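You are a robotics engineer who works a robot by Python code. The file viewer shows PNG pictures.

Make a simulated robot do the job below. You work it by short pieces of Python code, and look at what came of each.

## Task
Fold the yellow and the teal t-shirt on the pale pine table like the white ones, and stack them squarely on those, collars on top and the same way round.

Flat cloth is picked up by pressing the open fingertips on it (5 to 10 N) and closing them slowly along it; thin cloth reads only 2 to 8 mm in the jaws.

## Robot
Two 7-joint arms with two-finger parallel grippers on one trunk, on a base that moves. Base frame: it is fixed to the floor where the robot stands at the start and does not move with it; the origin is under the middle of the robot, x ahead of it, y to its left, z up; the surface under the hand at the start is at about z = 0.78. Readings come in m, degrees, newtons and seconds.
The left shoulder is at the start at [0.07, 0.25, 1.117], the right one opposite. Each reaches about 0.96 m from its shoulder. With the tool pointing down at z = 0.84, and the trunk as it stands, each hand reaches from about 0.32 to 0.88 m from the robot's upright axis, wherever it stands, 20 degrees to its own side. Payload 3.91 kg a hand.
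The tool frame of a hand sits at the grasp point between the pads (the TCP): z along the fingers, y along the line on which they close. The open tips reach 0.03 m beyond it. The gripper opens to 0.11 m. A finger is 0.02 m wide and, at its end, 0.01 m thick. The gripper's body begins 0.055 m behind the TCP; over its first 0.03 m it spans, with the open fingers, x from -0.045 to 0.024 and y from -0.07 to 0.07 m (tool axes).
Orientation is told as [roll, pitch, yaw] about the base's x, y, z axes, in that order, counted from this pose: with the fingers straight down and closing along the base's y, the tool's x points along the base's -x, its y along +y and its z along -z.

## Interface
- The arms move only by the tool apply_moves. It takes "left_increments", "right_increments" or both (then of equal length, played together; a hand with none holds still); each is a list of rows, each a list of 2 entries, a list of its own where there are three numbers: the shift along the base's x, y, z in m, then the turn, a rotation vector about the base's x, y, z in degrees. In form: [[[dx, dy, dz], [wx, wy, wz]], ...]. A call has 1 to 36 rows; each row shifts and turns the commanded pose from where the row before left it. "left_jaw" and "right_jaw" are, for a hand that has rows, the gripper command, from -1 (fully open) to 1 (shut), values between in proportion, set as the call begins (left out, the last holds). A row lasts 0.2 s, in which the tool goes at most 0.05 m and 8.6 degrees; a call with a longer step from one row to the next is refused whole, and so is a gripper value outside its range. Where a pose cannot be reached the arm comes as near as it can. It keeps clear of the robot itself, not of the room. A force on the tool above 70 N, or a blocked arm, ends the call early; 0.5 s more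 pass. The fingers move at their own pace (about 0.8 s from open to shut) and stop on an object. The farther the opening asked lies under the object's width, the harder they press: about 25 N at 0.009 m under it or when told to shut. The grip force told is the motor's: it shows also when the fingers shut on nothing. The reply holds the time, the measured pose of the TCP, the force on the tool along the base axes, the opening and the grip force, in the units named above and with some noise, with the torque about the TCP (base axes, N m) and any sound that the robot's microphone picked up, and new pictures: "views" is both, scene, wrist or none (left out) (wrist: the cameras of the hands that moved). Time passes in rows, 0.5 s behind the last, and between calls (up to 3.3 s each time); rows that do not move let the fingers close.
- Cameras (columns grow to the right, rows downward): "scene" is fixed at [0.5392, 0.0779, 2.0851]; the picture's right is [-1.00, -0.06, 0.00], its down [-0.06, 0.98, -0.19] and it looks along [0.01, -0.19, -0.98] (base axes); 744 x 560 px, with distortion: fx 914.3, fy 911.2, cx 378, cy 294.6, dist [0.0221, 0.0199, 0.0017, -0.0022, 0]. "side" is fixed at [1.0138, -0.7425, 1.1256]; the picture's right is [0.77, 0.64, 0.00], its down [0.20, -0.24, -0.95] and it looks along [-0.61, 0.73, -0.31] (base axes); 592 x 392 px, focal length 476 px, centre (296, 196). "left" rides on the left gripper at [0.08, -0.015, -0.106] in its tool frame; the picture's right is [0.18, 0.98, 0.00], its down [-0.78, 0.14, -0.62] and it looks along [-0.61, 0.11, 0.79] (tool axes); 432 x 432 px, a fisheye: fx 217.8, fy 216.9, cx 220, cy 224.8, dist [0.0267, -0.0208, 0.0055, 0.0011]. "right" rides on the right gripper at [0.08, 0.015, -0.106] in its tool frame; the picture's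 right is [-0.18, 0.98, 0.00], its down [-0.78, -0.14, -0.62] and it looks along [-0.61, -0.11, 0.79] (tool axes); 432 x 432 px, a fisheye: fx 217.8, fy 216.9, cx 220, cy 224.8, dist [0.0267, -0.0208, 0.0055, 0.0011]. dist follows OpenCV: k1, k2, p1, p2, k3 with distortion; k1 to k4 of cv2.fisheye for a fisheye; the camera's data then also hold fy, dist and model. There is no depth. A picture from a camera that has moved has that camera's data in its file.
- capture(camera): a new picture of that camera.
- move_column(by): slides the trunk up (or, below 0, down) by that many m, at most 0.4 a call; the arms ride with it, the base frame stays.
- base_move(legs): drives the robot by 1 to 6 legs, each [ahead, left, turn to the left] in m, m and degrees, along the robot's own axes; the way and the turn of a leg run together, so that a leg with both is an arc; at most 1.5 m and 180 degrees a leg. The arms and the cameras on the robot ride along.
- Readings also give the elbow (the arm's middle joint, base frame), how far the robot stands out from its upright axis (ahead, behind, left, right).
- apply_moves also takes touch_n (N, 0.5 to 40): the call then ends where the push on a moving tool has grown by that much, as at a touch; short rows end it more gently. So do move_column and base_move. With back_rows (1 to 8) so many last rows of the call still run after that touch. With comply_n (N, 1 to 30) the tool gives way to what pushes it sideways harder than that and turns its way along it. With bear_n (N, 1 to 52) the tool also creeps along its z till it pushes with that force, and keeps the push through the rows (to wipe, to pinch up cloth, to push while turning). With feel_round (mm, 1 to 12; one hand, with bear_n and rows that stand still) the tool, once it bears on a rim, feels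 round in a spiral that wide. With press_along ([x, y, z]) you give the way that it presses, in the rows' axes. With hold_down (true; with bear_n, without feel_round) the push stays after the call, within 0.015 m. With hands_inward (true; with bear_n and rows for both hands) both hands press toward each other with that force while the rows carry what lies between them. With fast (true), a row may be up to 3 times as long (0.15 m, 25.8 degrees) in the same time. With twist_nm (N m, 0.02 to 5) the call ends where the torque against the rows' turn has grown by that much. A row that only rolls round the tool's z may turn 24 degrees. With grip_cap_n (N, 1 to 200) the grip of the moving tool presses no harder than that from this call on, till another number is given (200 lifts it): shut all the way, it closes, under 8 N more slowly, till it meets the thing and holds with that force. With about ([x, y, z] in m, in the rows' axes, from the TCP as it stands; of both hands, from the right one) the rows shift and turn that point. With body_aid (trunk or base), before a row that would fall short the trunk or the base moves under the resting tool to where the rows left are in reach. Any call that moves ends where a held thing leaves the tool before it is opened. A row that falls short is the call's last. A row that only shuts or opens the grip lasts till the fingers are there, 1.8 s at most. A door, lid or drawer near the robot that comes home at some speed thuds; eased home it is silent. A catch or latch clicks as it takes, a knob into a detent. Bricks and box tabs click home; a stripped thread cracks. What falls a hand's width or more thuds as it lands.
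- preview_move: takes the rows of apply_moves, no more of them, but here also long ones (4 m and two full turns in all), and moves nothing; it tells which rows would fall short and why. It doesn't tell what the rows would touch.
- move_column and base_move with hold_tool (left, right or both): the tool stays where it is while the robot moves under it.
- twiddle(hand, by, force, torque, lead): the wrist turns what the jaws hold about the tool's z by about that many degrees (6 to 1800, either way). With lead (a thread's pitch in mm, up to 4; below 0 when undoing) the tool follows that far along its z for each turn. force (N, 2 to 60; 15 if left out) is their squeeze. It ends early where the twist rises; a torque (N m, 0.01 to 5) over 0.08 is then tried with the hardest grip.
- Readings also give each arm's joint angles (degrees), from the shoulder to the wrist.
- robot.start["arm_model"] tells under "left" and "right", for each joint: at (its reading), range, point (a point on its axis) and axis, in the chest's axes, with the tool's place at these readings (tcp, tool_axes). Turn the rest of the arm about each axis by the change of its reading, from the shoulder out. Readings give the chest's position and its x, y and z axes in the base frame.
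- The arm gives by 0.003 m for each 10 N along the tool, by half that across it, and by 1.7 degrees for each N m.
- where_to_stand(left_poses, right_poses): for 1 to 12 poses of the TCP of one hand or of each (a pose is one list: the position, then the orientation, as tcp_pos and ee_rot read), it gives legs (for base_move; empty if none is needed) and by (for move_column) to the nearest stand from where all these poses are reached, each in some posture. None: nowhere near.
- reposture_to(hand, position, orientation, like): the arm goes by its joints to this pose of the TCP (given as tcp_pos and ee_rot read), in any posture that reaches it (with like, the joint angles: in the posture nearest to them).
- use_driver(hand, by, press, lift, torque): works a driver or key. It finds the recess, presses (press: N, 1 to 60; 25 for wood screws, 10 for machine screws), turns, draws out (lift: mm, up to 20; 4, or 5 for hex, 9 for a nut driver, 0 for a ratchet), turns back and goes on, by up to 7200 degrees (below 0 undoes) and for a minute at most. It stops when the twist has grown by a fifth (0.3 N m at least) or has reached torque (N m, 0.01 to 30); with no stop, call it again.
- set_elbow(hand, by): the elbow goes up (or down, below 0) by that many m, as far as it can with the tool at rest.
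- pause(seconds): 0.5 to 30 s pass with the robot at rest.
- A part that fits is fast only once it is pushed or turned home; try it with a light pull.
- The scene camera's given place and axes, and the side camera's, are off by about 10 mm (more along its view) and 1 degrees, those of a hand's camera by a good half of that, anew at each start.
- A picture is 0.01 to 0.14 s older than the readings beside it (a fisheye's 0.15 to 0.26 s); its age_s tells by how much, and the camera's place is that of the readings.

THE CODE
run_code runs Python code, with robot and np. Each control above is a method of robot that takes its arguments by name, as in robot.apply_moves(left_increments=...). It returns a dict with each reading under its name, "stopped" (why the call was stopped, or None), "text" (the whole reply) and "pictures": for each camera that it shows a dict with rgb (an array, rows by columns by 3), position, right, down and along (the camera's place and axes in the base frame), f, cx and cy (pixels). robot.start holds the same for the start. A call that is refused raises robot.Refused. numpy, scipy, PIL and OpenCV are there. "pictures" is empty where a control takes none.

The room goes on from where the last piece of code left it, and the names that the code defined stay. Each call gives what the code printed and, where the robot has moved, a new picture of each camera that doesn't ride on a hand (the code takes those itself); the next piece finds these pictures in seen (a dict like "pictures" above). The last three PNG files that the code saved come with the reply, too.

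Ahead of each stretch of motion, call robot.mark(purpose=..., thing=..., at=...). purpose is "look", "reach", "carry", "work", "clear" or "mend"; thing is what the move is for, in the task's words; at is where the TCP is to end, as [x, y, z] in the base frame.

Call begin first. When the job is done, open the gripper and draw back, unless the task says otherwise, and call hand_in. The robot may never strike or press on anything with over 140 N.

Request:
begin()

```text
The code runs in /workdir/runs/start0.
time_s: 0.0
left_tcp_pos: [0.653, 0.0277, 1.1091]
left_ee_rot: [-0.2, -0.1, -0.2]
left_wrist_force: [0.0, 0.0, 0.0]
left_wrist_torque: [0.0, 0.0, 0.0]
left_grip_width: 0.11
left_grip_force: 0.1
left_joint angles: [110.0, 14.7, -93.7, 72.4, 108.0, -96.7, 58.0]
left_elbow: [0.439, 0.3322, 1.2501]
right_tcp_pos: [0.4405, -0.3471, 1.0607]
right_ee_rot: [0.1, -0.3, -0.3]
right_wrist_force: [0.0, 0.0, 0.0]
right_wrist_torque: [0.0, 0.0, 0.0]
right_grip_width: 0.11
right_grip_force: 0.0
right_joint angles: [121.9, 71.3, -103.1, 123.5, -72.5, 98.5, -127.4]
right_elbow: [0.197, -0.6231, 1.19]
trunk travel left (down, up): [-0.552, 0.388]
robot x, y, heading: [-0.0016, -0.0023, 0.1]
stands out: [0.71, 0.29, 0.4, 0.7]
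chest position: [0.0042, -0.0015, 1.1166]
chest axes: [[1.0, 0.0, -0.0038], [0.0, 1.0, 0.0014], [0.0038, -0.0014, 1.0]]
at 0 s; pictures: scene, side
```

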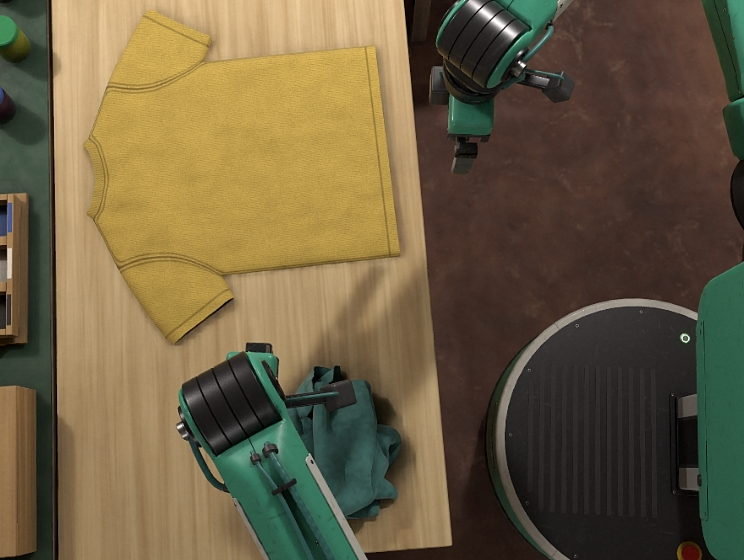

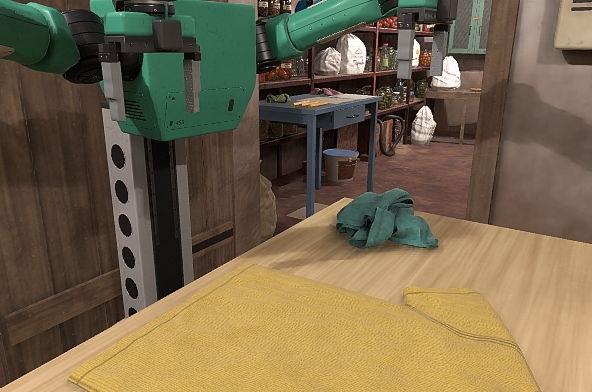

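```python
from PIL import Image
import cv2, json
print(robot.start.keys())
def save(p,name,scale=1):
    im=Image.fromarray(np.asarray(p['rgb']).astype(np.uint8))
    if scale!=1: im=im.resize((int(im.width*scale),int(im.height*scale)),Image.LANCZOS)
    im.save(name)
P={}
for c in ['left','right','scene','side']:
    r=robot.capture(camera=c)
    print(r.keys())
    P[c]=r['pictures'][c]
    print({k:v for k,v in P[c].items() if k!='rgb'})
save(P['left'],'l.png',2);save(P['right'],'r.png',2);save(P['scene'],'s.png',2)
print(robot.start['arm_model'])
```

```text
dict_keys(['stopped', 'text', 'time_s', 'left_tcp_pos', 'left_ee_rot', 'left_wrist_force', 'left_wrist_torque', 'left_grip_width', 'left_grip_force', 'left_joint angles', 'left_elbow', 'right_tcp_pos', 'right_ee_rot', 'right_wrist_force', 'right_wrist_torque', 'right_grip_width', 'right_grip_force', 'right_joint angles', 'right_elbow', 'trunk travel left (down, up)', 'robot x, y, heading', 'stands out', 'chest position', 'chest axes', 'pictures', 'arm_model'])
dict_keys(['stopped', 'text', 'taken', 'pictures'])
{'position': array([0.5724, 0.0147, 1.2145]), 'right': array([-0.1753,  0.9845, -0.0038]), 'down': array([0.775 , 0.1405, 0.6162]), 'along': array([ 0.6072,  0.1051, -0.7876]), 'f': 217.8, 'cx': 220.0, 'cy': 224.8, 'fy': 216.9, 'dist': array([ 0.0267, -0.0208,  0.0055,  0.0011]), 'model': 'fisheye', 'age_s': 0.174}
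dict_keys(['stopped', 'text', 'taken', 'pictures'])
{'position': array([ 0.3599, -0.3314,  1.1664]), 'right': array([0.1821, 0.9832, 0.0026]), 'down': array([ 0.7717, -0.1446,  0.6194]), 'along': array([ 0.6094, -0.1109, -0.785 ]), 'f': 217.8, 'cx': 220.0, 'cy': 224.8, 'fy': 216.9, 'dist': array([ 0.0267, -0.0208,  0.0055,  0.0011]), 'model': 'fisheye', 'age_s': 0.207}
dict_keys(['stopped', 'text', 'taken', 'pictures'])
{'position': array([0.5392, 0.0779, 2.0851]), 'right': array([-0.9982, -0.0597,  0.    ]), 'down': array([-0.0586,  0.9796, -0.1922]), 'along': array([ 0.0115, -0.1919, -0.9813]), 'f': 914.3, 'cx': 378.0, 'cy': 294.6, 'fy': 911.2, 'dist': array([ 0.0221,  0.0199,  0.0017, -0.0022,  0.    ]), 'model': 'radial', 'age_s': 0.094}
dict_keys(['stopped', 'text', 'taken', 'pictures'])
{'position': array([ 1.0138, -0.7425,  1.1256]), 'right': array([0.7667, 0.6421, 0.    ]), 'down': array([ 0.1983, -0.2368, -0.9511]), 'along': array([-0.6107,  0.7292, -0.3089]), 'f': 476.2, 'cx': 296.0, 'cy': 196.0, 'age_s': 0.064}
{'left': {'at': [109.99, 14.66, -93.72, 72.41, 107.96, -96.68, 58.03], 'range': [[-66.0, 170.0], [-23.0, 147.0], [-147.0, 147.0], [2.0, 144.0], [-164.0, 164.0], [-115.0, 115.0], [-172.0, 172.0]], 'point': [[0.0658, 0.1759, 0.0003], [0.0658, 0.2515, 0.0002], [0.1747, 0.2819, 0.0403], [0.4341, 0.3336, 0.1343], [0.5116, 0.2444, 0.1556], [0.6429, 0.0321, 0.1876], [0.6434, 0.0318, 0.1326]], 'axis': [[0.0, -1.0, 0.0014], [-0.3454, 0.0013, 0.9385], [-0.9079, -0.2535, -0.3338], [0.3293, 0.0615, -0.9422], [-0.5216, 0.8436, -0.1272], [-0.8502, -0.5264, -0.0043], [-0.0094, 0.007, 0.9999]], 'slides': [False, False, False, False, False, False, False], 'tcp': [0.6447, 0.0308, -0.0024], 'tool_axes': [[-0.9999, 0.0037, -0.0094], [0.0037, 1.0, -0.007], [0.0094, -0.007,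 -0.9999]]}, 'right': {'at': [121.89, 71.35, -103.08, 123.47, -72.53, 98.5, -127.44], 'range': [[-66.0, 170.0], [-23.0, 147.0], [-147.0, 147.0], [2.0, 144.0], [-164.0, 164.0], [-115.0, 115.0], [-172.0, 172.0]], 'point': [[0.0658, -0.1729, 0.0008], [0.0658, -0.2485, 0.0009], [0.0983, -0.3622, 0.0215], [0.1922, -0.6212, 0.0754], [0.278, -0.5409, 0.0998], [0.4298, -0.344, 0.1387], [0.4305, -0.344, 0.0837]], 'axis': [[0.0, -1.0, 0.0014], [0.5315, -0.0011, -0.8471], [0.2709, -0.9473, 0.1713], [-0.3361, 0.0736, 0.9389], [0.603, 0.7826, 0.1545], [-0.791, 0.6117, -0.0114], [0.0131, -0.0017, -0.9999]], 'slides': [False, False, False, False, False, False, False], 'tcp': [0.4323, -0.3443, -0.0513], 'tool_axes': [[-0.9999, 0.0047, -0.0131], [0.0047, 1.0, -0.0016], [0.0131, -0.0017, -0.9999]]}}
at 0 s; pictures: l.png, r.png, s.png
```

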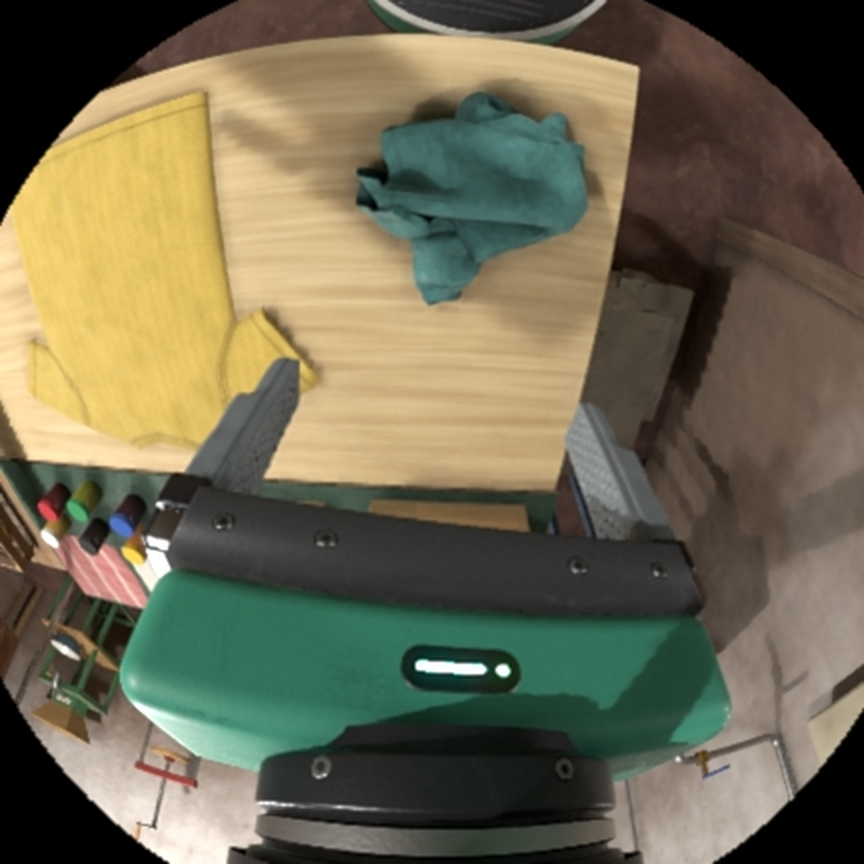

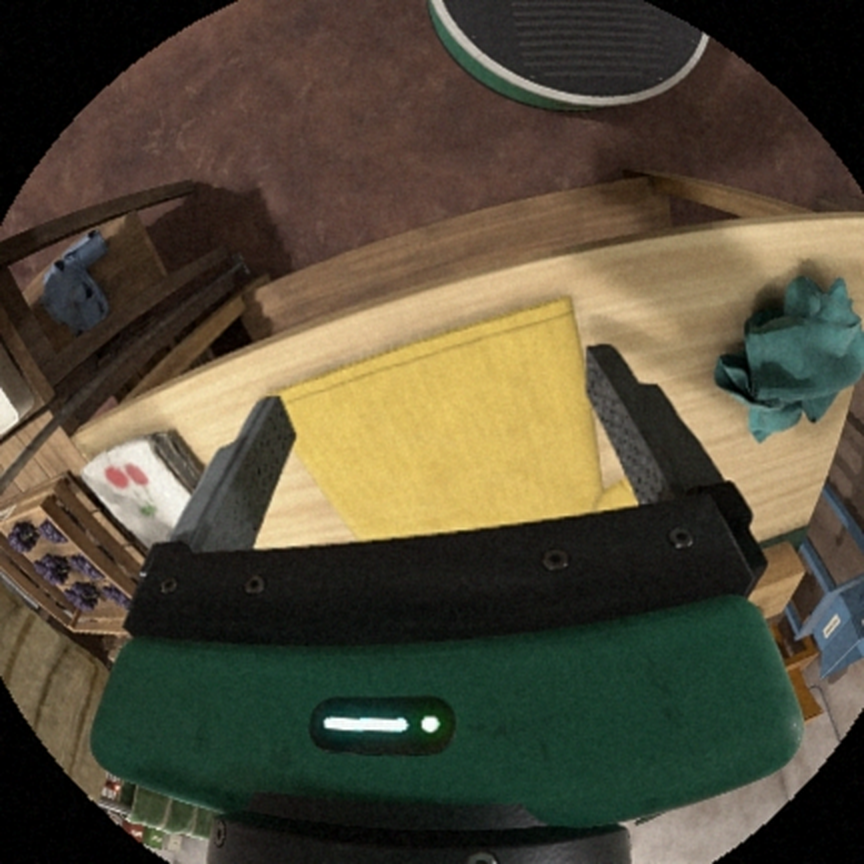

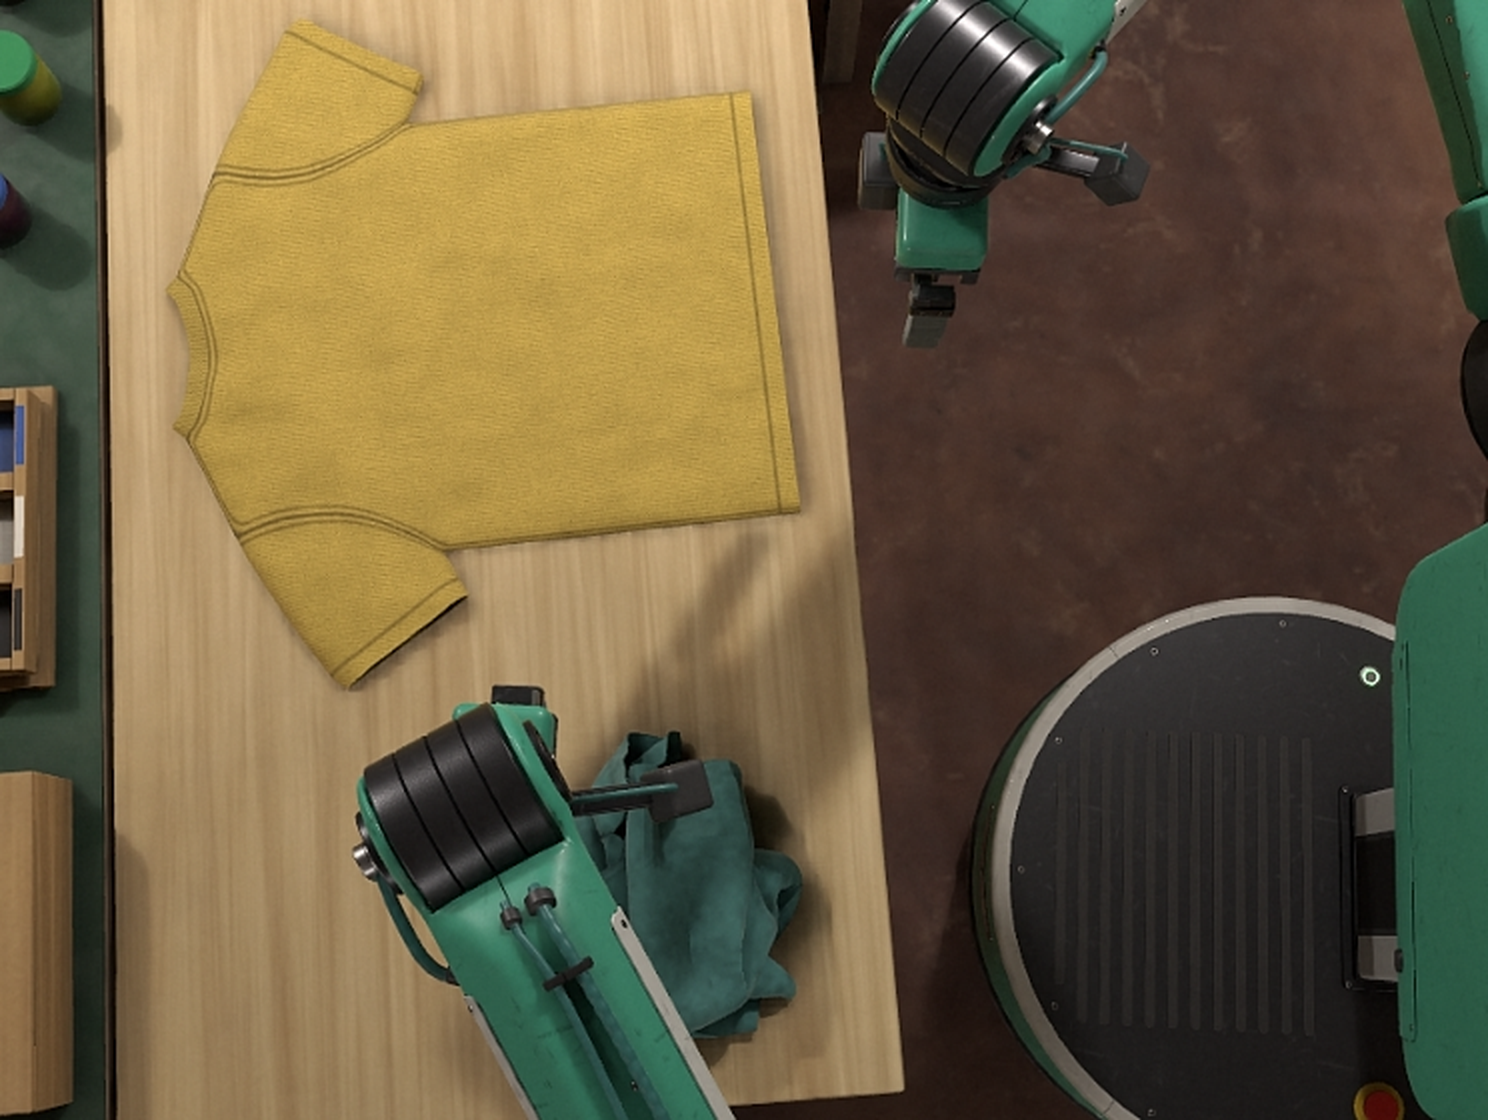

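```python
from PIL import ImageDraw
def proj(p,X):
    X=np.asarray(X,float); d=X-p['position']
    x=d@p['right'];y=d@p['down'];z=d@p['along']
    fx=p['f'];fy=p.get('fy',fx);m=p.get('model')
    if m=='fisheye':
        r=np.hypot(x,y);th=np.arctan2(r,z);k=p['dist']
        td=th*(1+k[0]*th**2+k[1]*th**4+k[2]*th**6+k[3]*th**8)
        s=td/np.maximum(r,1e-9);a=x*s;b=y*s
    else:
        z=np.where(z>1e-3,z,1e-3)
        a=x/z;b=y/z
        if m=='radial':
            k1,k2,p1,p2,k3=p['dist'];r2=a*a+b*b;g=1+k1*r2+k2*r2*r2+k3*r2**3
            a,b=a*g+2*p1*a*b+p2*(r2+2*a*a),b*g+p1*(r2+2*b*b)+2*p2*a*b
    return np.stack([fx*a+p['cx'],fy*b+p['cy']],-1)
def ray(p,uv):
    fx=p['f'];fy=p.get('fy',fx);m=p.get('model')
    a=(uv[0]-p['cx'])/fx;b=(uv[1]-p['cy'])/fy
    if m=='fisheye':
        td=np.hypot(a,b);th=td;k=p['dist']
        for _ in range(30): th=td/(1+k[0]*th**2+k[1]*th**4+k[2]*th**6+k[3]*th**8)
        v=np.array([a/max(td,1e-9)*np.sin(th),b/max(td,1e-9)*np.sin(th),np.cos(th)])
    elif m=='radial':
        K=np.array([[fx,0,p['cx']],[0,fy,p['cy']],[0,0,1]])
        q=cv2.undistortPoints(np.array([[uv]],float),K,np.array(p['dist']))[0,0];v=np.array([q[0],q[1],1])
    else: v=np.array([a,b,1])
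    d=v[0]*p['right']+v[1]*p['down']+v[2]*p['along'];return d/np.linalg.norm(d)
def bp(p,uv,z=0.78):
    d=ray(p,uv);return p['position']+d*(z-p['position'][2])/d[2]
def tri(obs):
    A=np.zeros((3,3));b=np.zeros(3)
    for p,uv in obs:
        d=ray(p,uv);M=np.eye(3)-np.outer(d,d);A+=M;b+=M@p['position']
    X=np.linalg.solve(A,b)
    return X,[float(np.linalg.norm(proj(p,X)-uv)) for p,uv in obs]
def ortho(p,xr,yr,z=0.78,res=0.001,name=None,grid=0.05,marks=()):
    # up = +x, left = +y
    xs=np.arange(xr[1],xr[0],-res);ys=np.arange(yr[1],yr[0],-res)
    Y,X=np.meshgrid(ys,xs);uv=proj(p,np.stack([X,Y,np.full_like(X,z)],-1)).astype(np.float32)
    im=cv2.remap(np.asarray(p['rgb']).astype(np.uint8),uv[...,0],uv[...,1],cv2.INTER_CUBIC)
    if name:
        I=Image.fromarray(im).convert('RGBA');O=Image.new('RGBA',I.size,(0,0,0,0));D=ImageDraw.Draw(O)
        if grid:
            for x in np.arange(np.ceil(xr[0]/grid)*grid,xr[1],grid):
                r=(xr[1]-x)/res;D.line([(0,r),(I.width,r)],fill=(0,0,255,60));D.text((2,r),'%.2f'%x,fill=(255,0,0,255))
            for y in np.arange(np.ceil(yr[0]/grid)*grid,yr[1],grid):
                c=(yr[1]-y)/res;D.line([(c,0),(c,I.height)],fill=(0,0,255,60));D.text((c+1,2),'%.2f'%y,fill=(255,0,0,255))
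        for m in marks:
            c=(yr[1]-m[1])/res;r=(xr[1]-m[0])/res;D.ellipse([c-4,r-4,c+4,r+4],outline=(255,0,0,255))
        Image.alpha_composite(I,O).convert('RGB').save(name)
    return im
ortho(P['scene'],(0.35,1.1),(-0.75,0.35),name='o1.png')
ortho(P['right'],(0.3,1.1),(-1.4,0.0),name='o2.png')
im=Image.fromarray(P['right']['rgb']).crop((0,160,160,320)).resize((960,960),Image.LANCZOS);im.save('r.png')
```

```text
at 0 s; pictures: o1.png, o2.png, r.png
```

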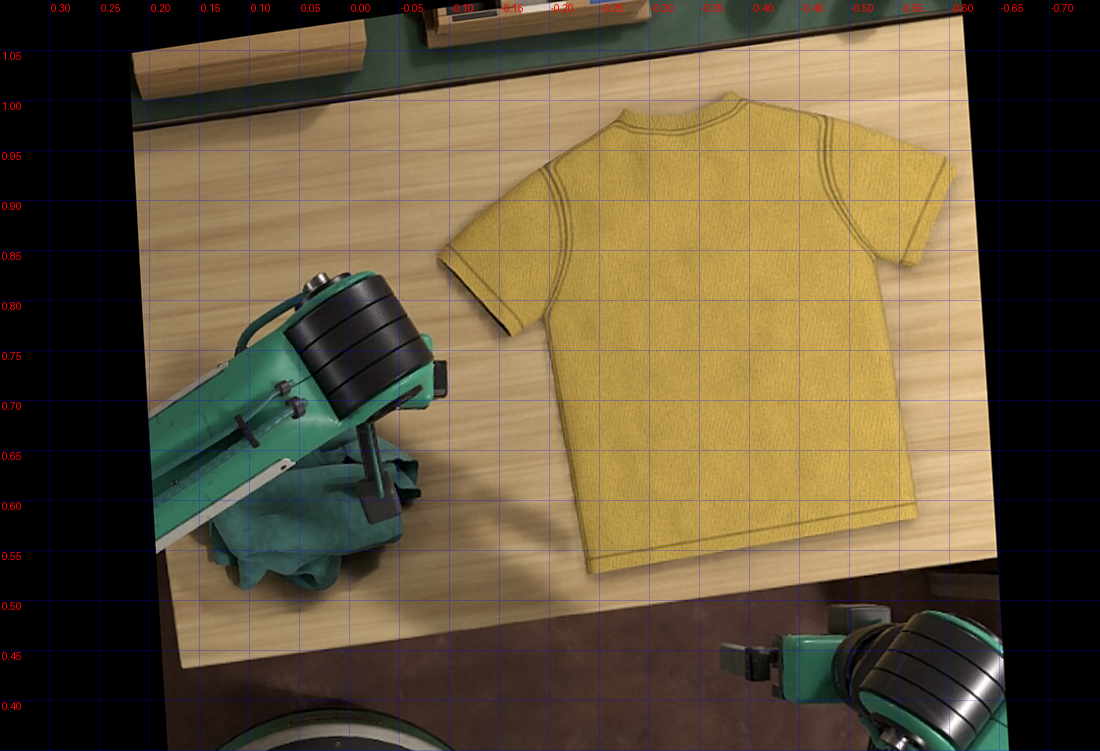

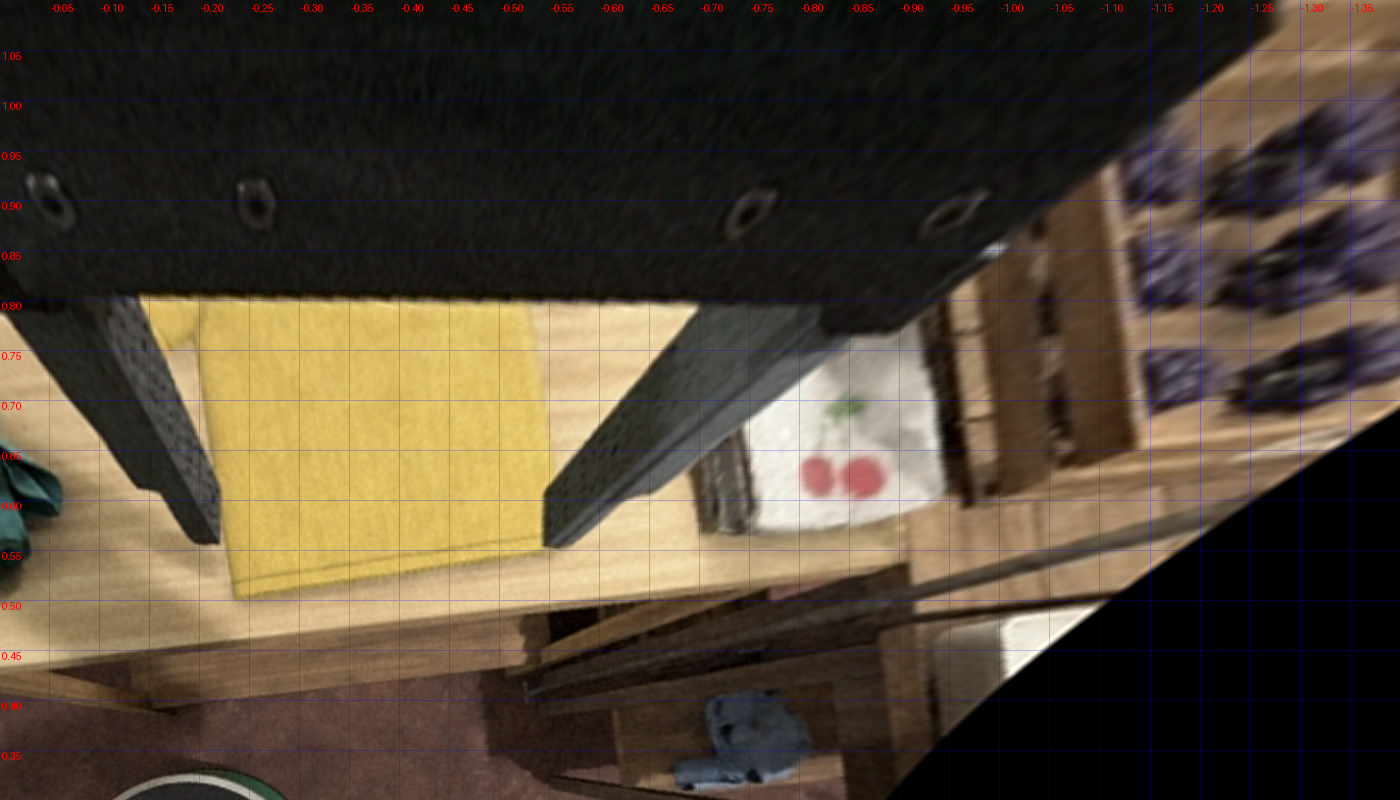

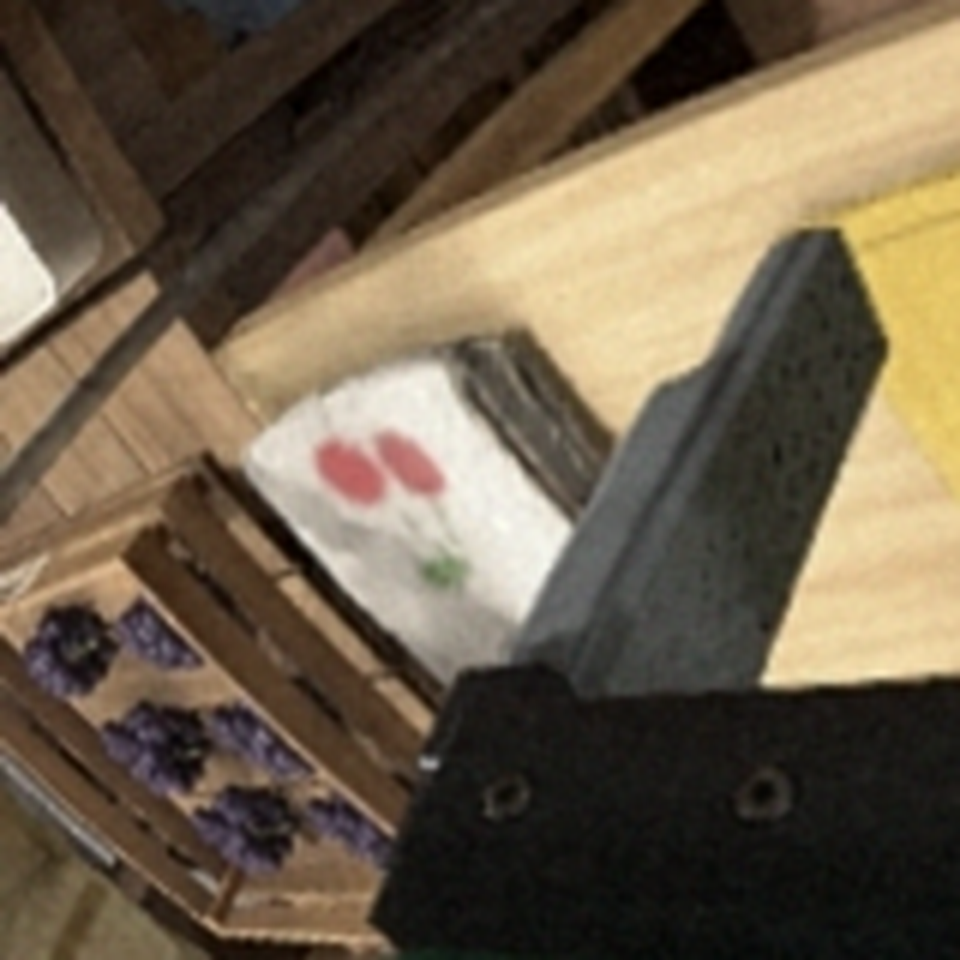

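```python
import time
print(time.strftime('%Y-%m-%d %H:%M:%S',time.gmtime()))
def persp(p,along,up=(0,0,1),fov=100,n=900,name=None):
    a=np.array(along,float);a/=np.linalg.norm(a);r=np.cross(a,up);r/=np.linalg.norm(r);d=np.cross(a,r)
    t=np.tan(np.radians(fov/2));u,v=np.meshgrid(np.linspace(-t,t,n),np.linspace(-t,t,n))
    X=p['position']+a+u[...,None]*r+v[...,None]*d
    uv=proj(p,X).astype(np.float32)
    im=cv2.remap(np.asarray(p['rgb']).astype(np.uint8),uv[...,0],uv[...,1],cv2.INTER_CUBIC)
    if name: Image.fromarray(im).save(name)
    return im
def avgcap(c,n=4):
    ps=[robot.capture(camera=c)['pictures'][c] for _ in range(n)]
    p=dict(ps[-1]);p['rgb']=np.mean([q['rgb'].astype(float) for q in ps],0).round().astype(np.uint8);return p
for c in ['left','right','scene','side']: P[c]=avgcap(c)
def gam(im,g=0.6): return (255*(im/255.)**g).astype(np.uint8)
Image.fromarray(gam(persp(P['right'],(0.1,-1,-0.8)))).save('a.png')
Image.fromarray(gam(persp(P['left'],(0.5,-1,-0.4)))).save('b.png')
save(P['side'],'c.png',2)
print(bp(P['scene'],(420,40),0))
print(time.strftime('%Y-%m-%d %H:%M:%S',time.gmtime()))
```

```text
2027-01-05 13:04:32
[ 0.49845499 -0.97473444  0.        ]
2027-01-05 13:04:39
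at 0 s; pictures: a.png, b.png, c.png
```

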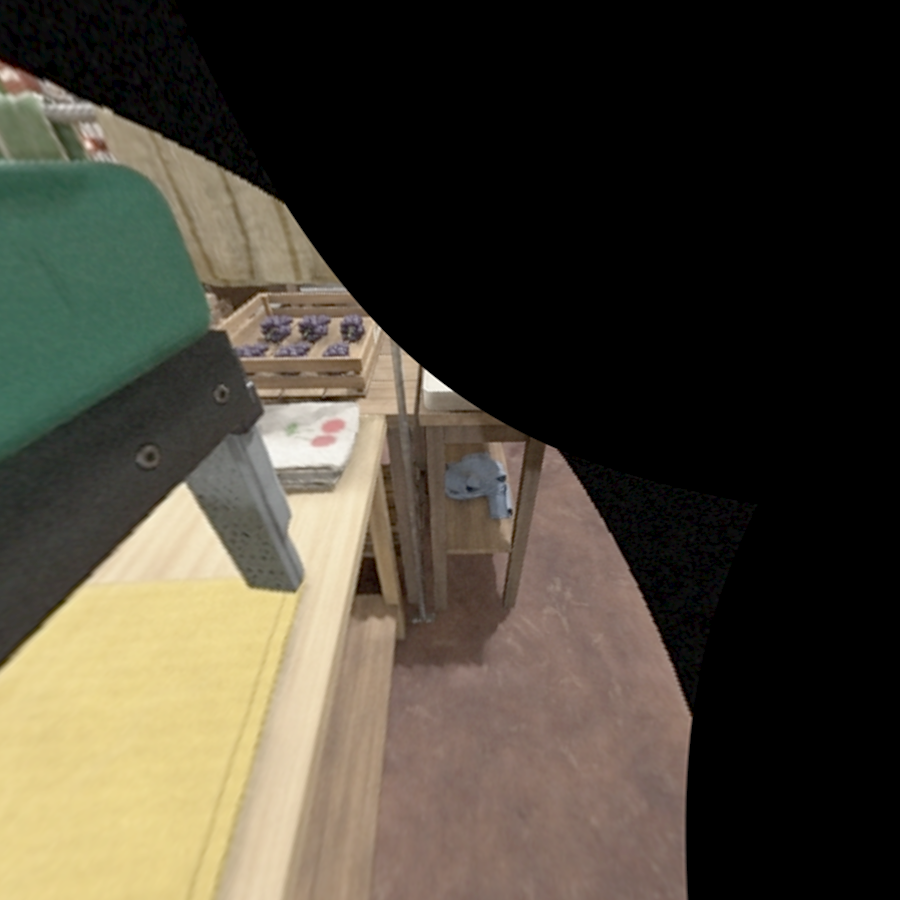

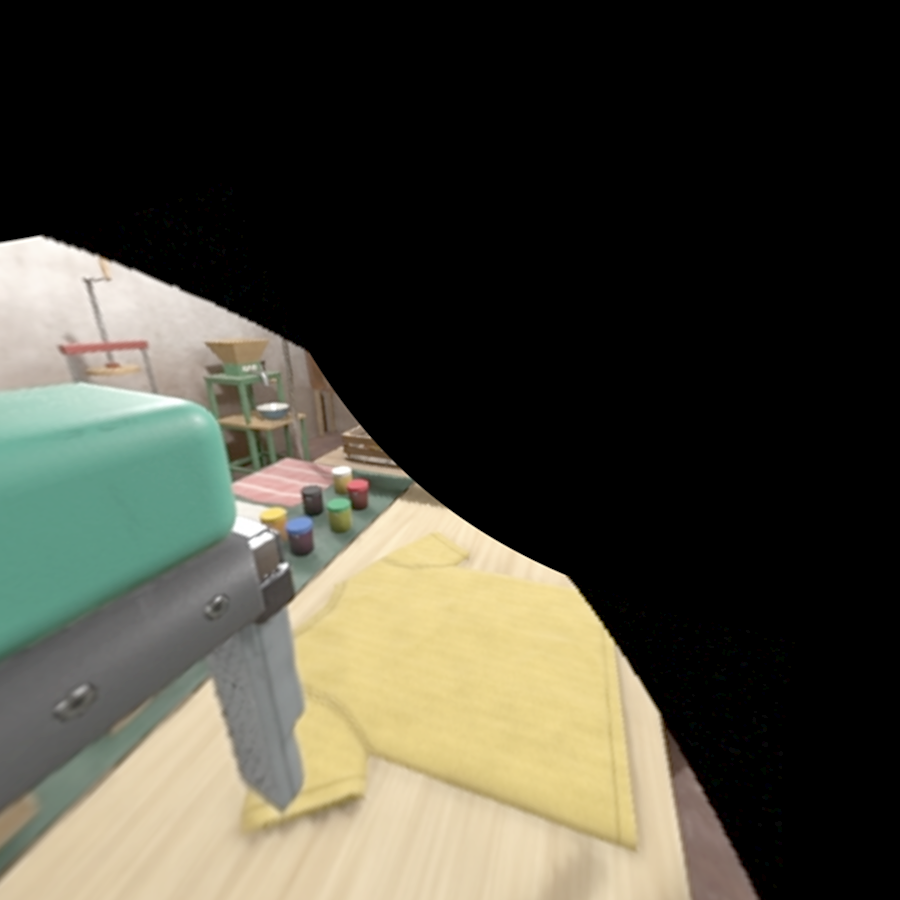

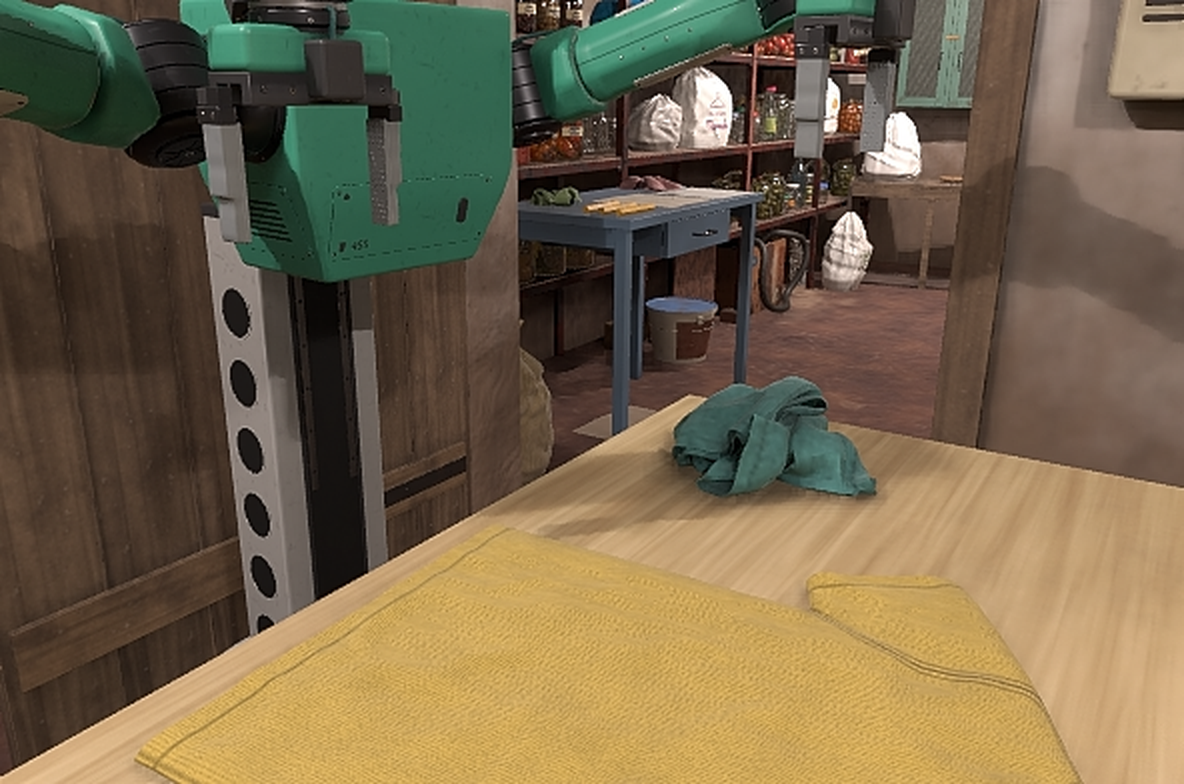

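```python
def zoom(p,box,s,name,step=10,marks=(),g=1.0):
    a=np.asarray(p['rgb']).astype(np.uint8)
    if g!=1: a=gam(a,g)
    x0,y0,x1,y1=box
    I=Image.fromarray(a).crop(box).resize(((x1-x0)*s,(y1-y0)*s),Image.BICUBIC).convert('RGBA')
    O=Image.new('RGBA',I.size,(0,0,0,0));D=ImageDraw.Draw(O)
    if step:
        for x in range(-(-x0//step)*step,x1,step):
            c=(x-x0+.5)*s;D.line([(c,0),(c,I.height)],fill=(0,0,255,45));D.text((c+1,1),str(x),fill=(255,0,0,255))
        for y in range(-(-y0//step)*step,y1,step):
            r=(y-y0+.5)*s;D.line([(0,r),(I.width,r)],fill=(0,0,255,45));D.text((1,r+1),str(y),fill=(255,0,0,255))
    for m in marks:
        c=(m[0]-x0+.5)*s;r=(m[1]-y0+.5)*s;D.ellipse([c-4,r-4,c+4,r+4],outline=(255,0,0,255))
    Image.alpha_composite(I,O).convert('RGB').save(name)
zoom(P['left'],(0,0,360,280),4,'a.png',20)
zoom(P['right'],(20,80,432,280),4,'b.png',20)
zoom(P['side'],(50,0,592,392),3,'c.png',20)
```

```text
at 0 s; pictures: a.png, b.png, c.png
```

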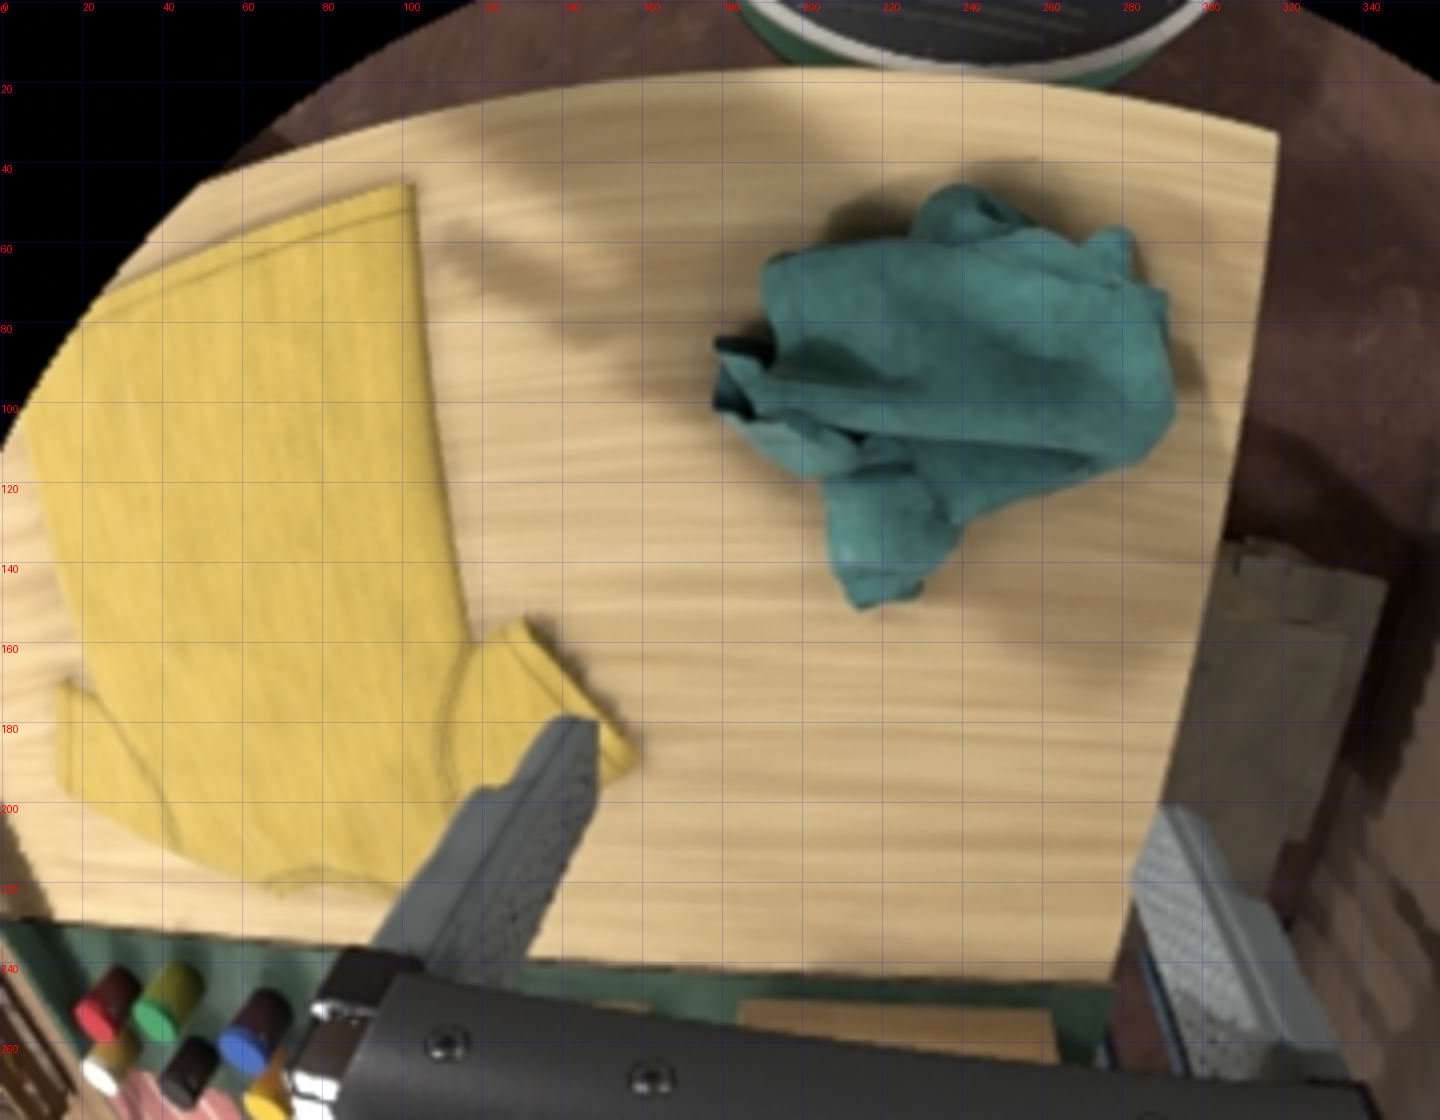

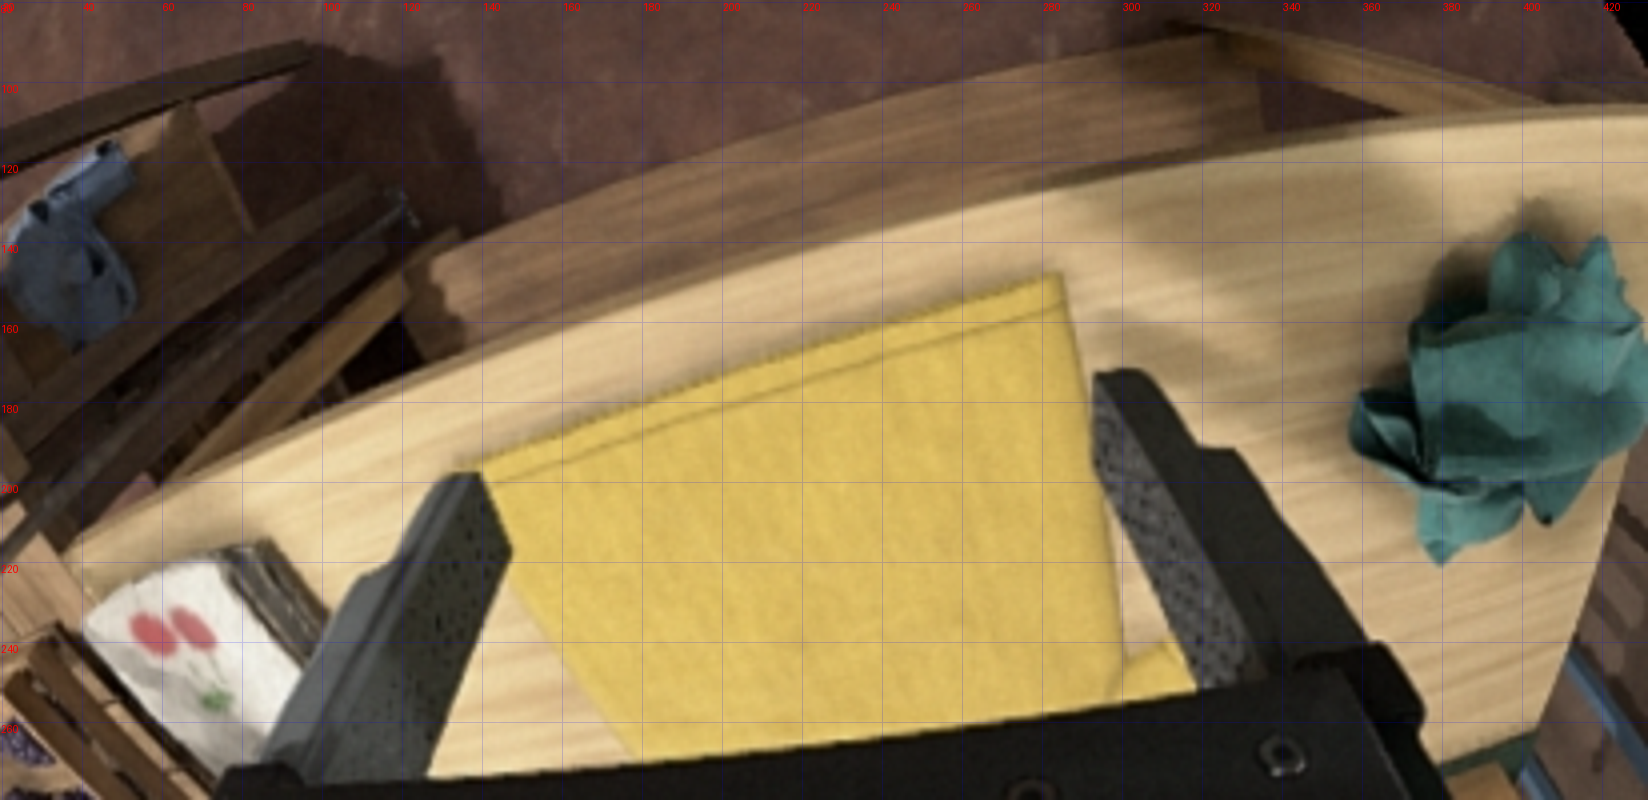

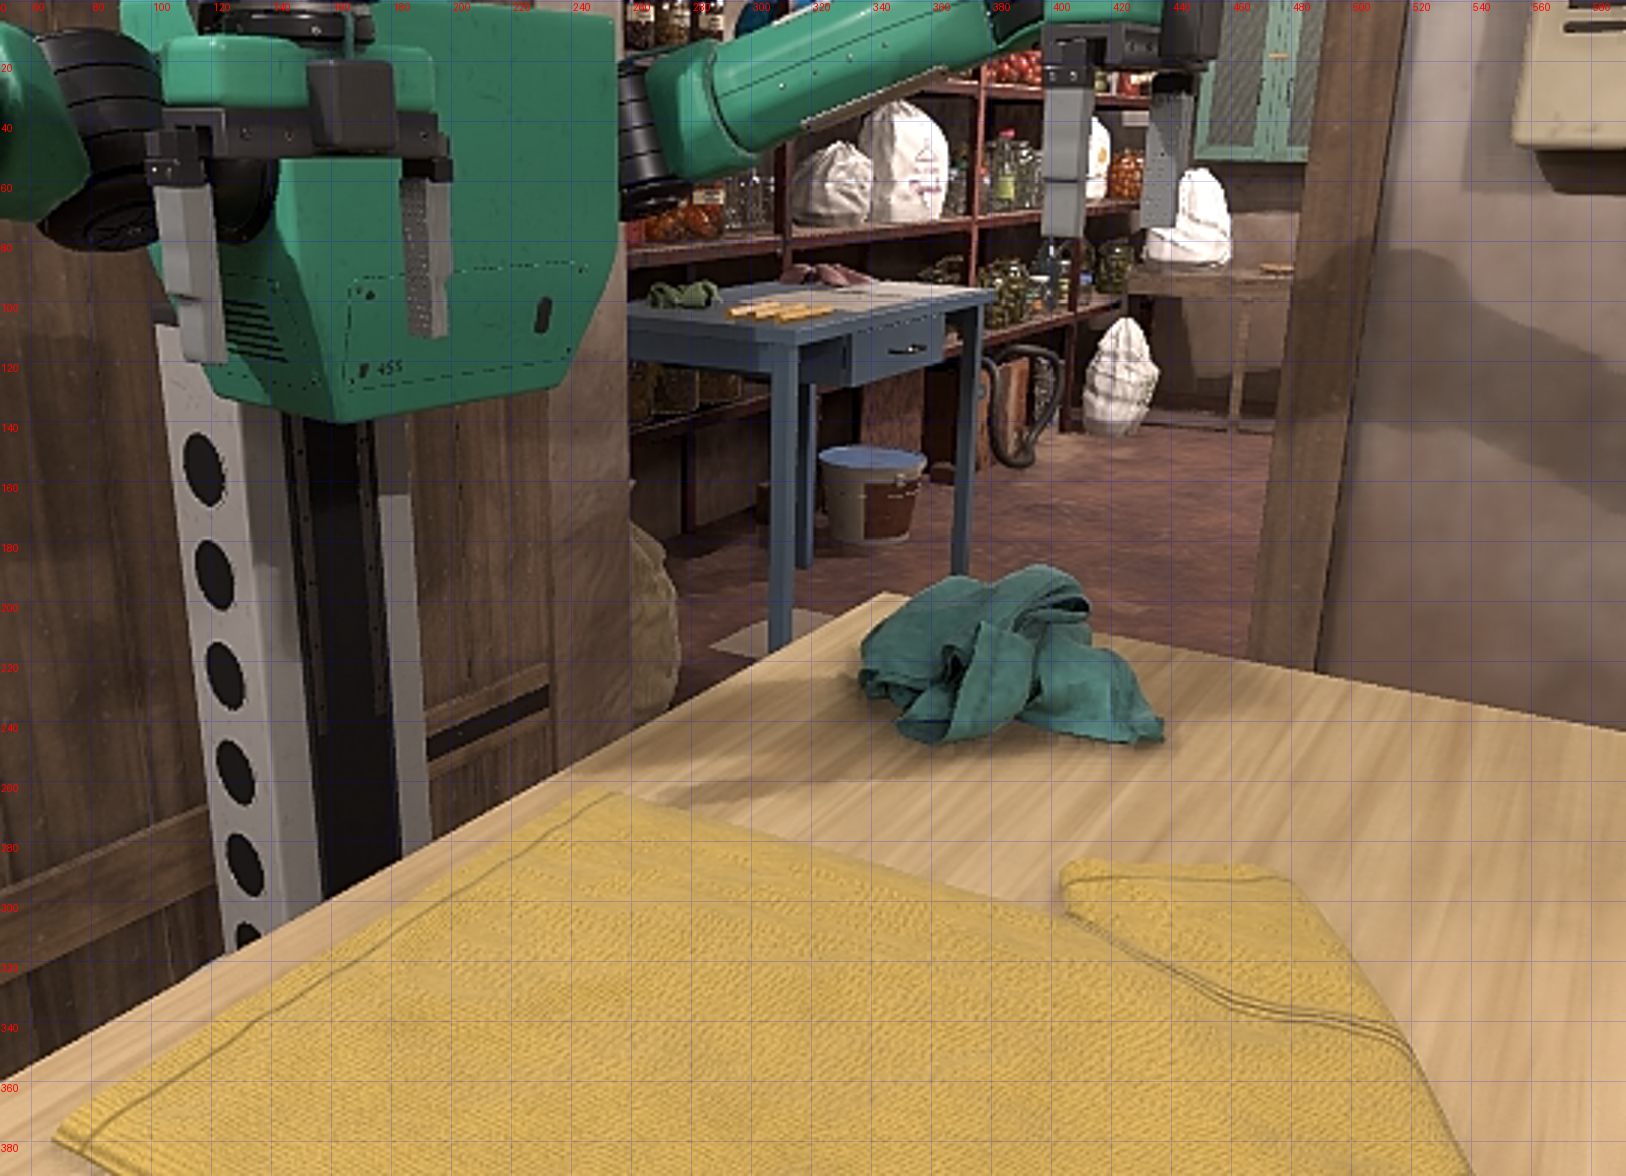

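```python
from scipy.spatial.transform import Rotation as Rot
from scipy.optimize import least_squares
R0=np.diag([-1.,1,-1])
def toolR(rpy): return Rot.from_euler('xyz',rpy,degrees=True).as_matrix()@R0
def adj(p,c):
    # c: 6 numbers in the camera's own axes (shift, rotation vector rad)
    A=np.stack([p['right'],p['down'],p['along']],1);q=dict(p)
    q['position']=p['position']+A@c[:3];B=A@Rot.from_rotvec(c[3:6]).as_matrix()
    q['right'],q['down'],q['along']=B[:,0],B[:,1],B[:,2];return q
S=robot.start
def toolpt(st,h,v): return np.array(st[h+'_tcp_pos'])+toolR(st[h+'_ee_rot'])@np.array(v)
pts={'T0':(0,{'left':(318.7,32.5),'side':(345,197),'scene':(451.5,544.5)}),
'T1':(0,{'left':(277,245.3),'right':(403.5,262.5)}),
'HL':(0.006,{'left':(103,45),'right':(284.5,147),'side':(249,261),'scene':(399.5,255.5)}),
'HR':(0.005,{'right':(132.5,196),'side':(67,379.5),'scene':(374.5,46)}),
'AL':(0.005,{'left':(117,160),'right':(300,245),'side':(405,305),'scene':(222,274)}),
'SL1':(0.006,{'left':(130.5,153.5),'right':(312,240),'side':(408,286),'scene':(233,297.5)}),
'SL2':(0.006,{'left':(159.3,190),'side':(477,290),'scene':(173.5,344)}),
'SR1':(0.006,{'left':(15.5,168.5),'scene':(211,37)}),
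'SR2':(0.006,{'left':(14,197),'scene':(149,9.5)})}
known=[('left',toolpt(S,'left',(.01,-.055,.03)),(148.7,179)),('left',toolpt(S,'left',(-.01,-.055,.03)),(148.7,198)),
('left',toolpt(S,'left',(.01,.055,.03)),(289,200.5)),('left',toolpt(S,'left',(-.01,.055,.03)),(282,219)),
('right',toolpt(S,'right',(.01,-.055,.03)),(139.5,197.5)),('right',toolpt(S,'right',(-.01,-.055,.03)),(147,217.5)),
('right',toolpt(S,'right',(.01,.055,.03)),(293,172.3)),('right',toolpt(S,'right',(-.01,.055,.03)),(293,195)),
('side',toolpt(S,'right',(0,-.06,.03)),(118,120)),('side',toolpt(S,'right',(0,.06,.03)),(192,112)),
('side',toolpt(S,'left',(0,-.06,.03)),(404,78)),('side',toolpt(S,'left',(0,.06,.03)),(435.5,75)),
('scene',toolpt(S,'right',(0,.065,.03)),(460.5,172))]
for c,X,uv in known: print(c,proj(P[c],X).round(1),uv)
cams=['left','right','scene','side'];names=list(pts)
def res(v):
    C={c:adj(P[c],v[6*i:6*i+6]) for i,c in enumerate(cams)};zt=v[24];r=[]
    for i,c in enumerate(cams):
        k=0.6 if i<2 else 1
        r+=list(v[6*i:6*i+3]/(np.array([.007,.007,.012])*k))+list(v[6*i+3:6*i+6]/np.radians(.7*k))
    r.append((zt-.78)/.005)
    for j,n in enumerate(names):
        X=np.array([v[25+2*j],v[26+2*j],zt+pts[n][0]])
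        for c,uv in pts[n][1].items(): r+=list((proj(C[c],X)-uv)/(1.2 if c!='side' else 2))
    for c,X,uv in known: r+=list((proj(C[c],X)-uv)/2.)
    return np.array(r)
v0=np.zeros(25+2*len(names));v0[24]=.78
for j,n in enumerate(names):
    c,uv=next(iter(pts[n][1].items()));v0[25+2*j:27+2*j]=bp(P[c],uv)[:2]
sol=least_squares(res,v0);v=sol.x
print(np.round(res(v),1));print(v[24])
CAL={c:v[6*i:6*i+6].copy() for i,c in enumerate(cams)}
for c in cams: print(c,(CAL[c][:3]*1000).round(1),np.degrees(CAL[c][3:]).round(2))
for j,n in enumerate(names): print(n,v[25+2*j:27+2*j].round(4))
```

```text
left [144.2 175.7] (148.7, 179)
left [144.4 199.5] (148.7, 198)
left [293.3 199.4] (289, 200.5)
left [284.4 220.3] (282, 219)
right [144.5 199. ] (139.5, 197.5)
right [153.4 219.8] (147, 217.5)
right [292.9 175.4] (293, 172.3)
right [292.9 199.2] (293, 195)
side [124.9 117.6] (118, 120)
side [197.7 108.1] (192, 112)
side [409.4  72.2] (404, 78)
side [441.5  69.2] (435.5, 75)
scene [477.  175.5] (460.5, 172)
[ 0.2  0.4 -1.4  0.6 -0.8 -0.1  0.5  0.3  0.5 -0.6  0.2 -1.3  0.4 -0.1
 -0.5 -0.3  1.1  1.1  0.2  0.1  0.3  0.7  0.9 -0.1 -0.3 -0.1  0.2 -0.1
  0.2  0.1  0.   0.1  0.2 -0.3 -0.3 -0.4 -0.4  0.7  0.7  0.8  0.5  0.7
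 -0.4 -2.4  1.5  1.  -0.7  0.4  0.5 -0.3 -0.   0.5  0.1  0.1  0.1  0.1
 -0.1 -0.3  0.6  1.8 -1.3 -1.3  2.5 -0.6  0.   0.3 -0.9  0.2 -0.1 -0.3
 -0.2 -0.9  0.5  0.1  0.3  0.7 -0.9 -0.3 -0.2  0.2 -0.7  0.2  1.   0.3
 -0.3 -0.3  0.4  0.3 -1.1  1.1 -0.4 -0.6  0.  -0.7  0.9 -0.3  0.1 -0.4
 -0.5 -0.2 -1.   0.  -0.9 -0.2  0. ]
0.7784586705136995
left [ 0.7  1.5 -9.9] [ 0.27 -0.34 -0.03]
right [2.1 1.2 3.7] [-0.23  0.1  -0.55]
scene [ 3.  -0.7 -6.4] [-0.23  0.76  0.77]
side [1.7 0.6 3.5] [ 0.48  0.6  -0.08]
T0 [0.4156 0.175 ]
T1 [0.9524 0.2435]
HL [ 0.5032 -0.2337]
HR [ 0.5549 -0.5618]
AL [ 0.7618 -0.1935]
SL1 [ 0.7443 -0.1589]
SL2 [ 0.8237 -0.0875]
SR1 [ 0.8061 -0.5636]
SR2 [ 0.9049 -0.6049]
at 0 s; pictures: none, as the robot has not moved
```

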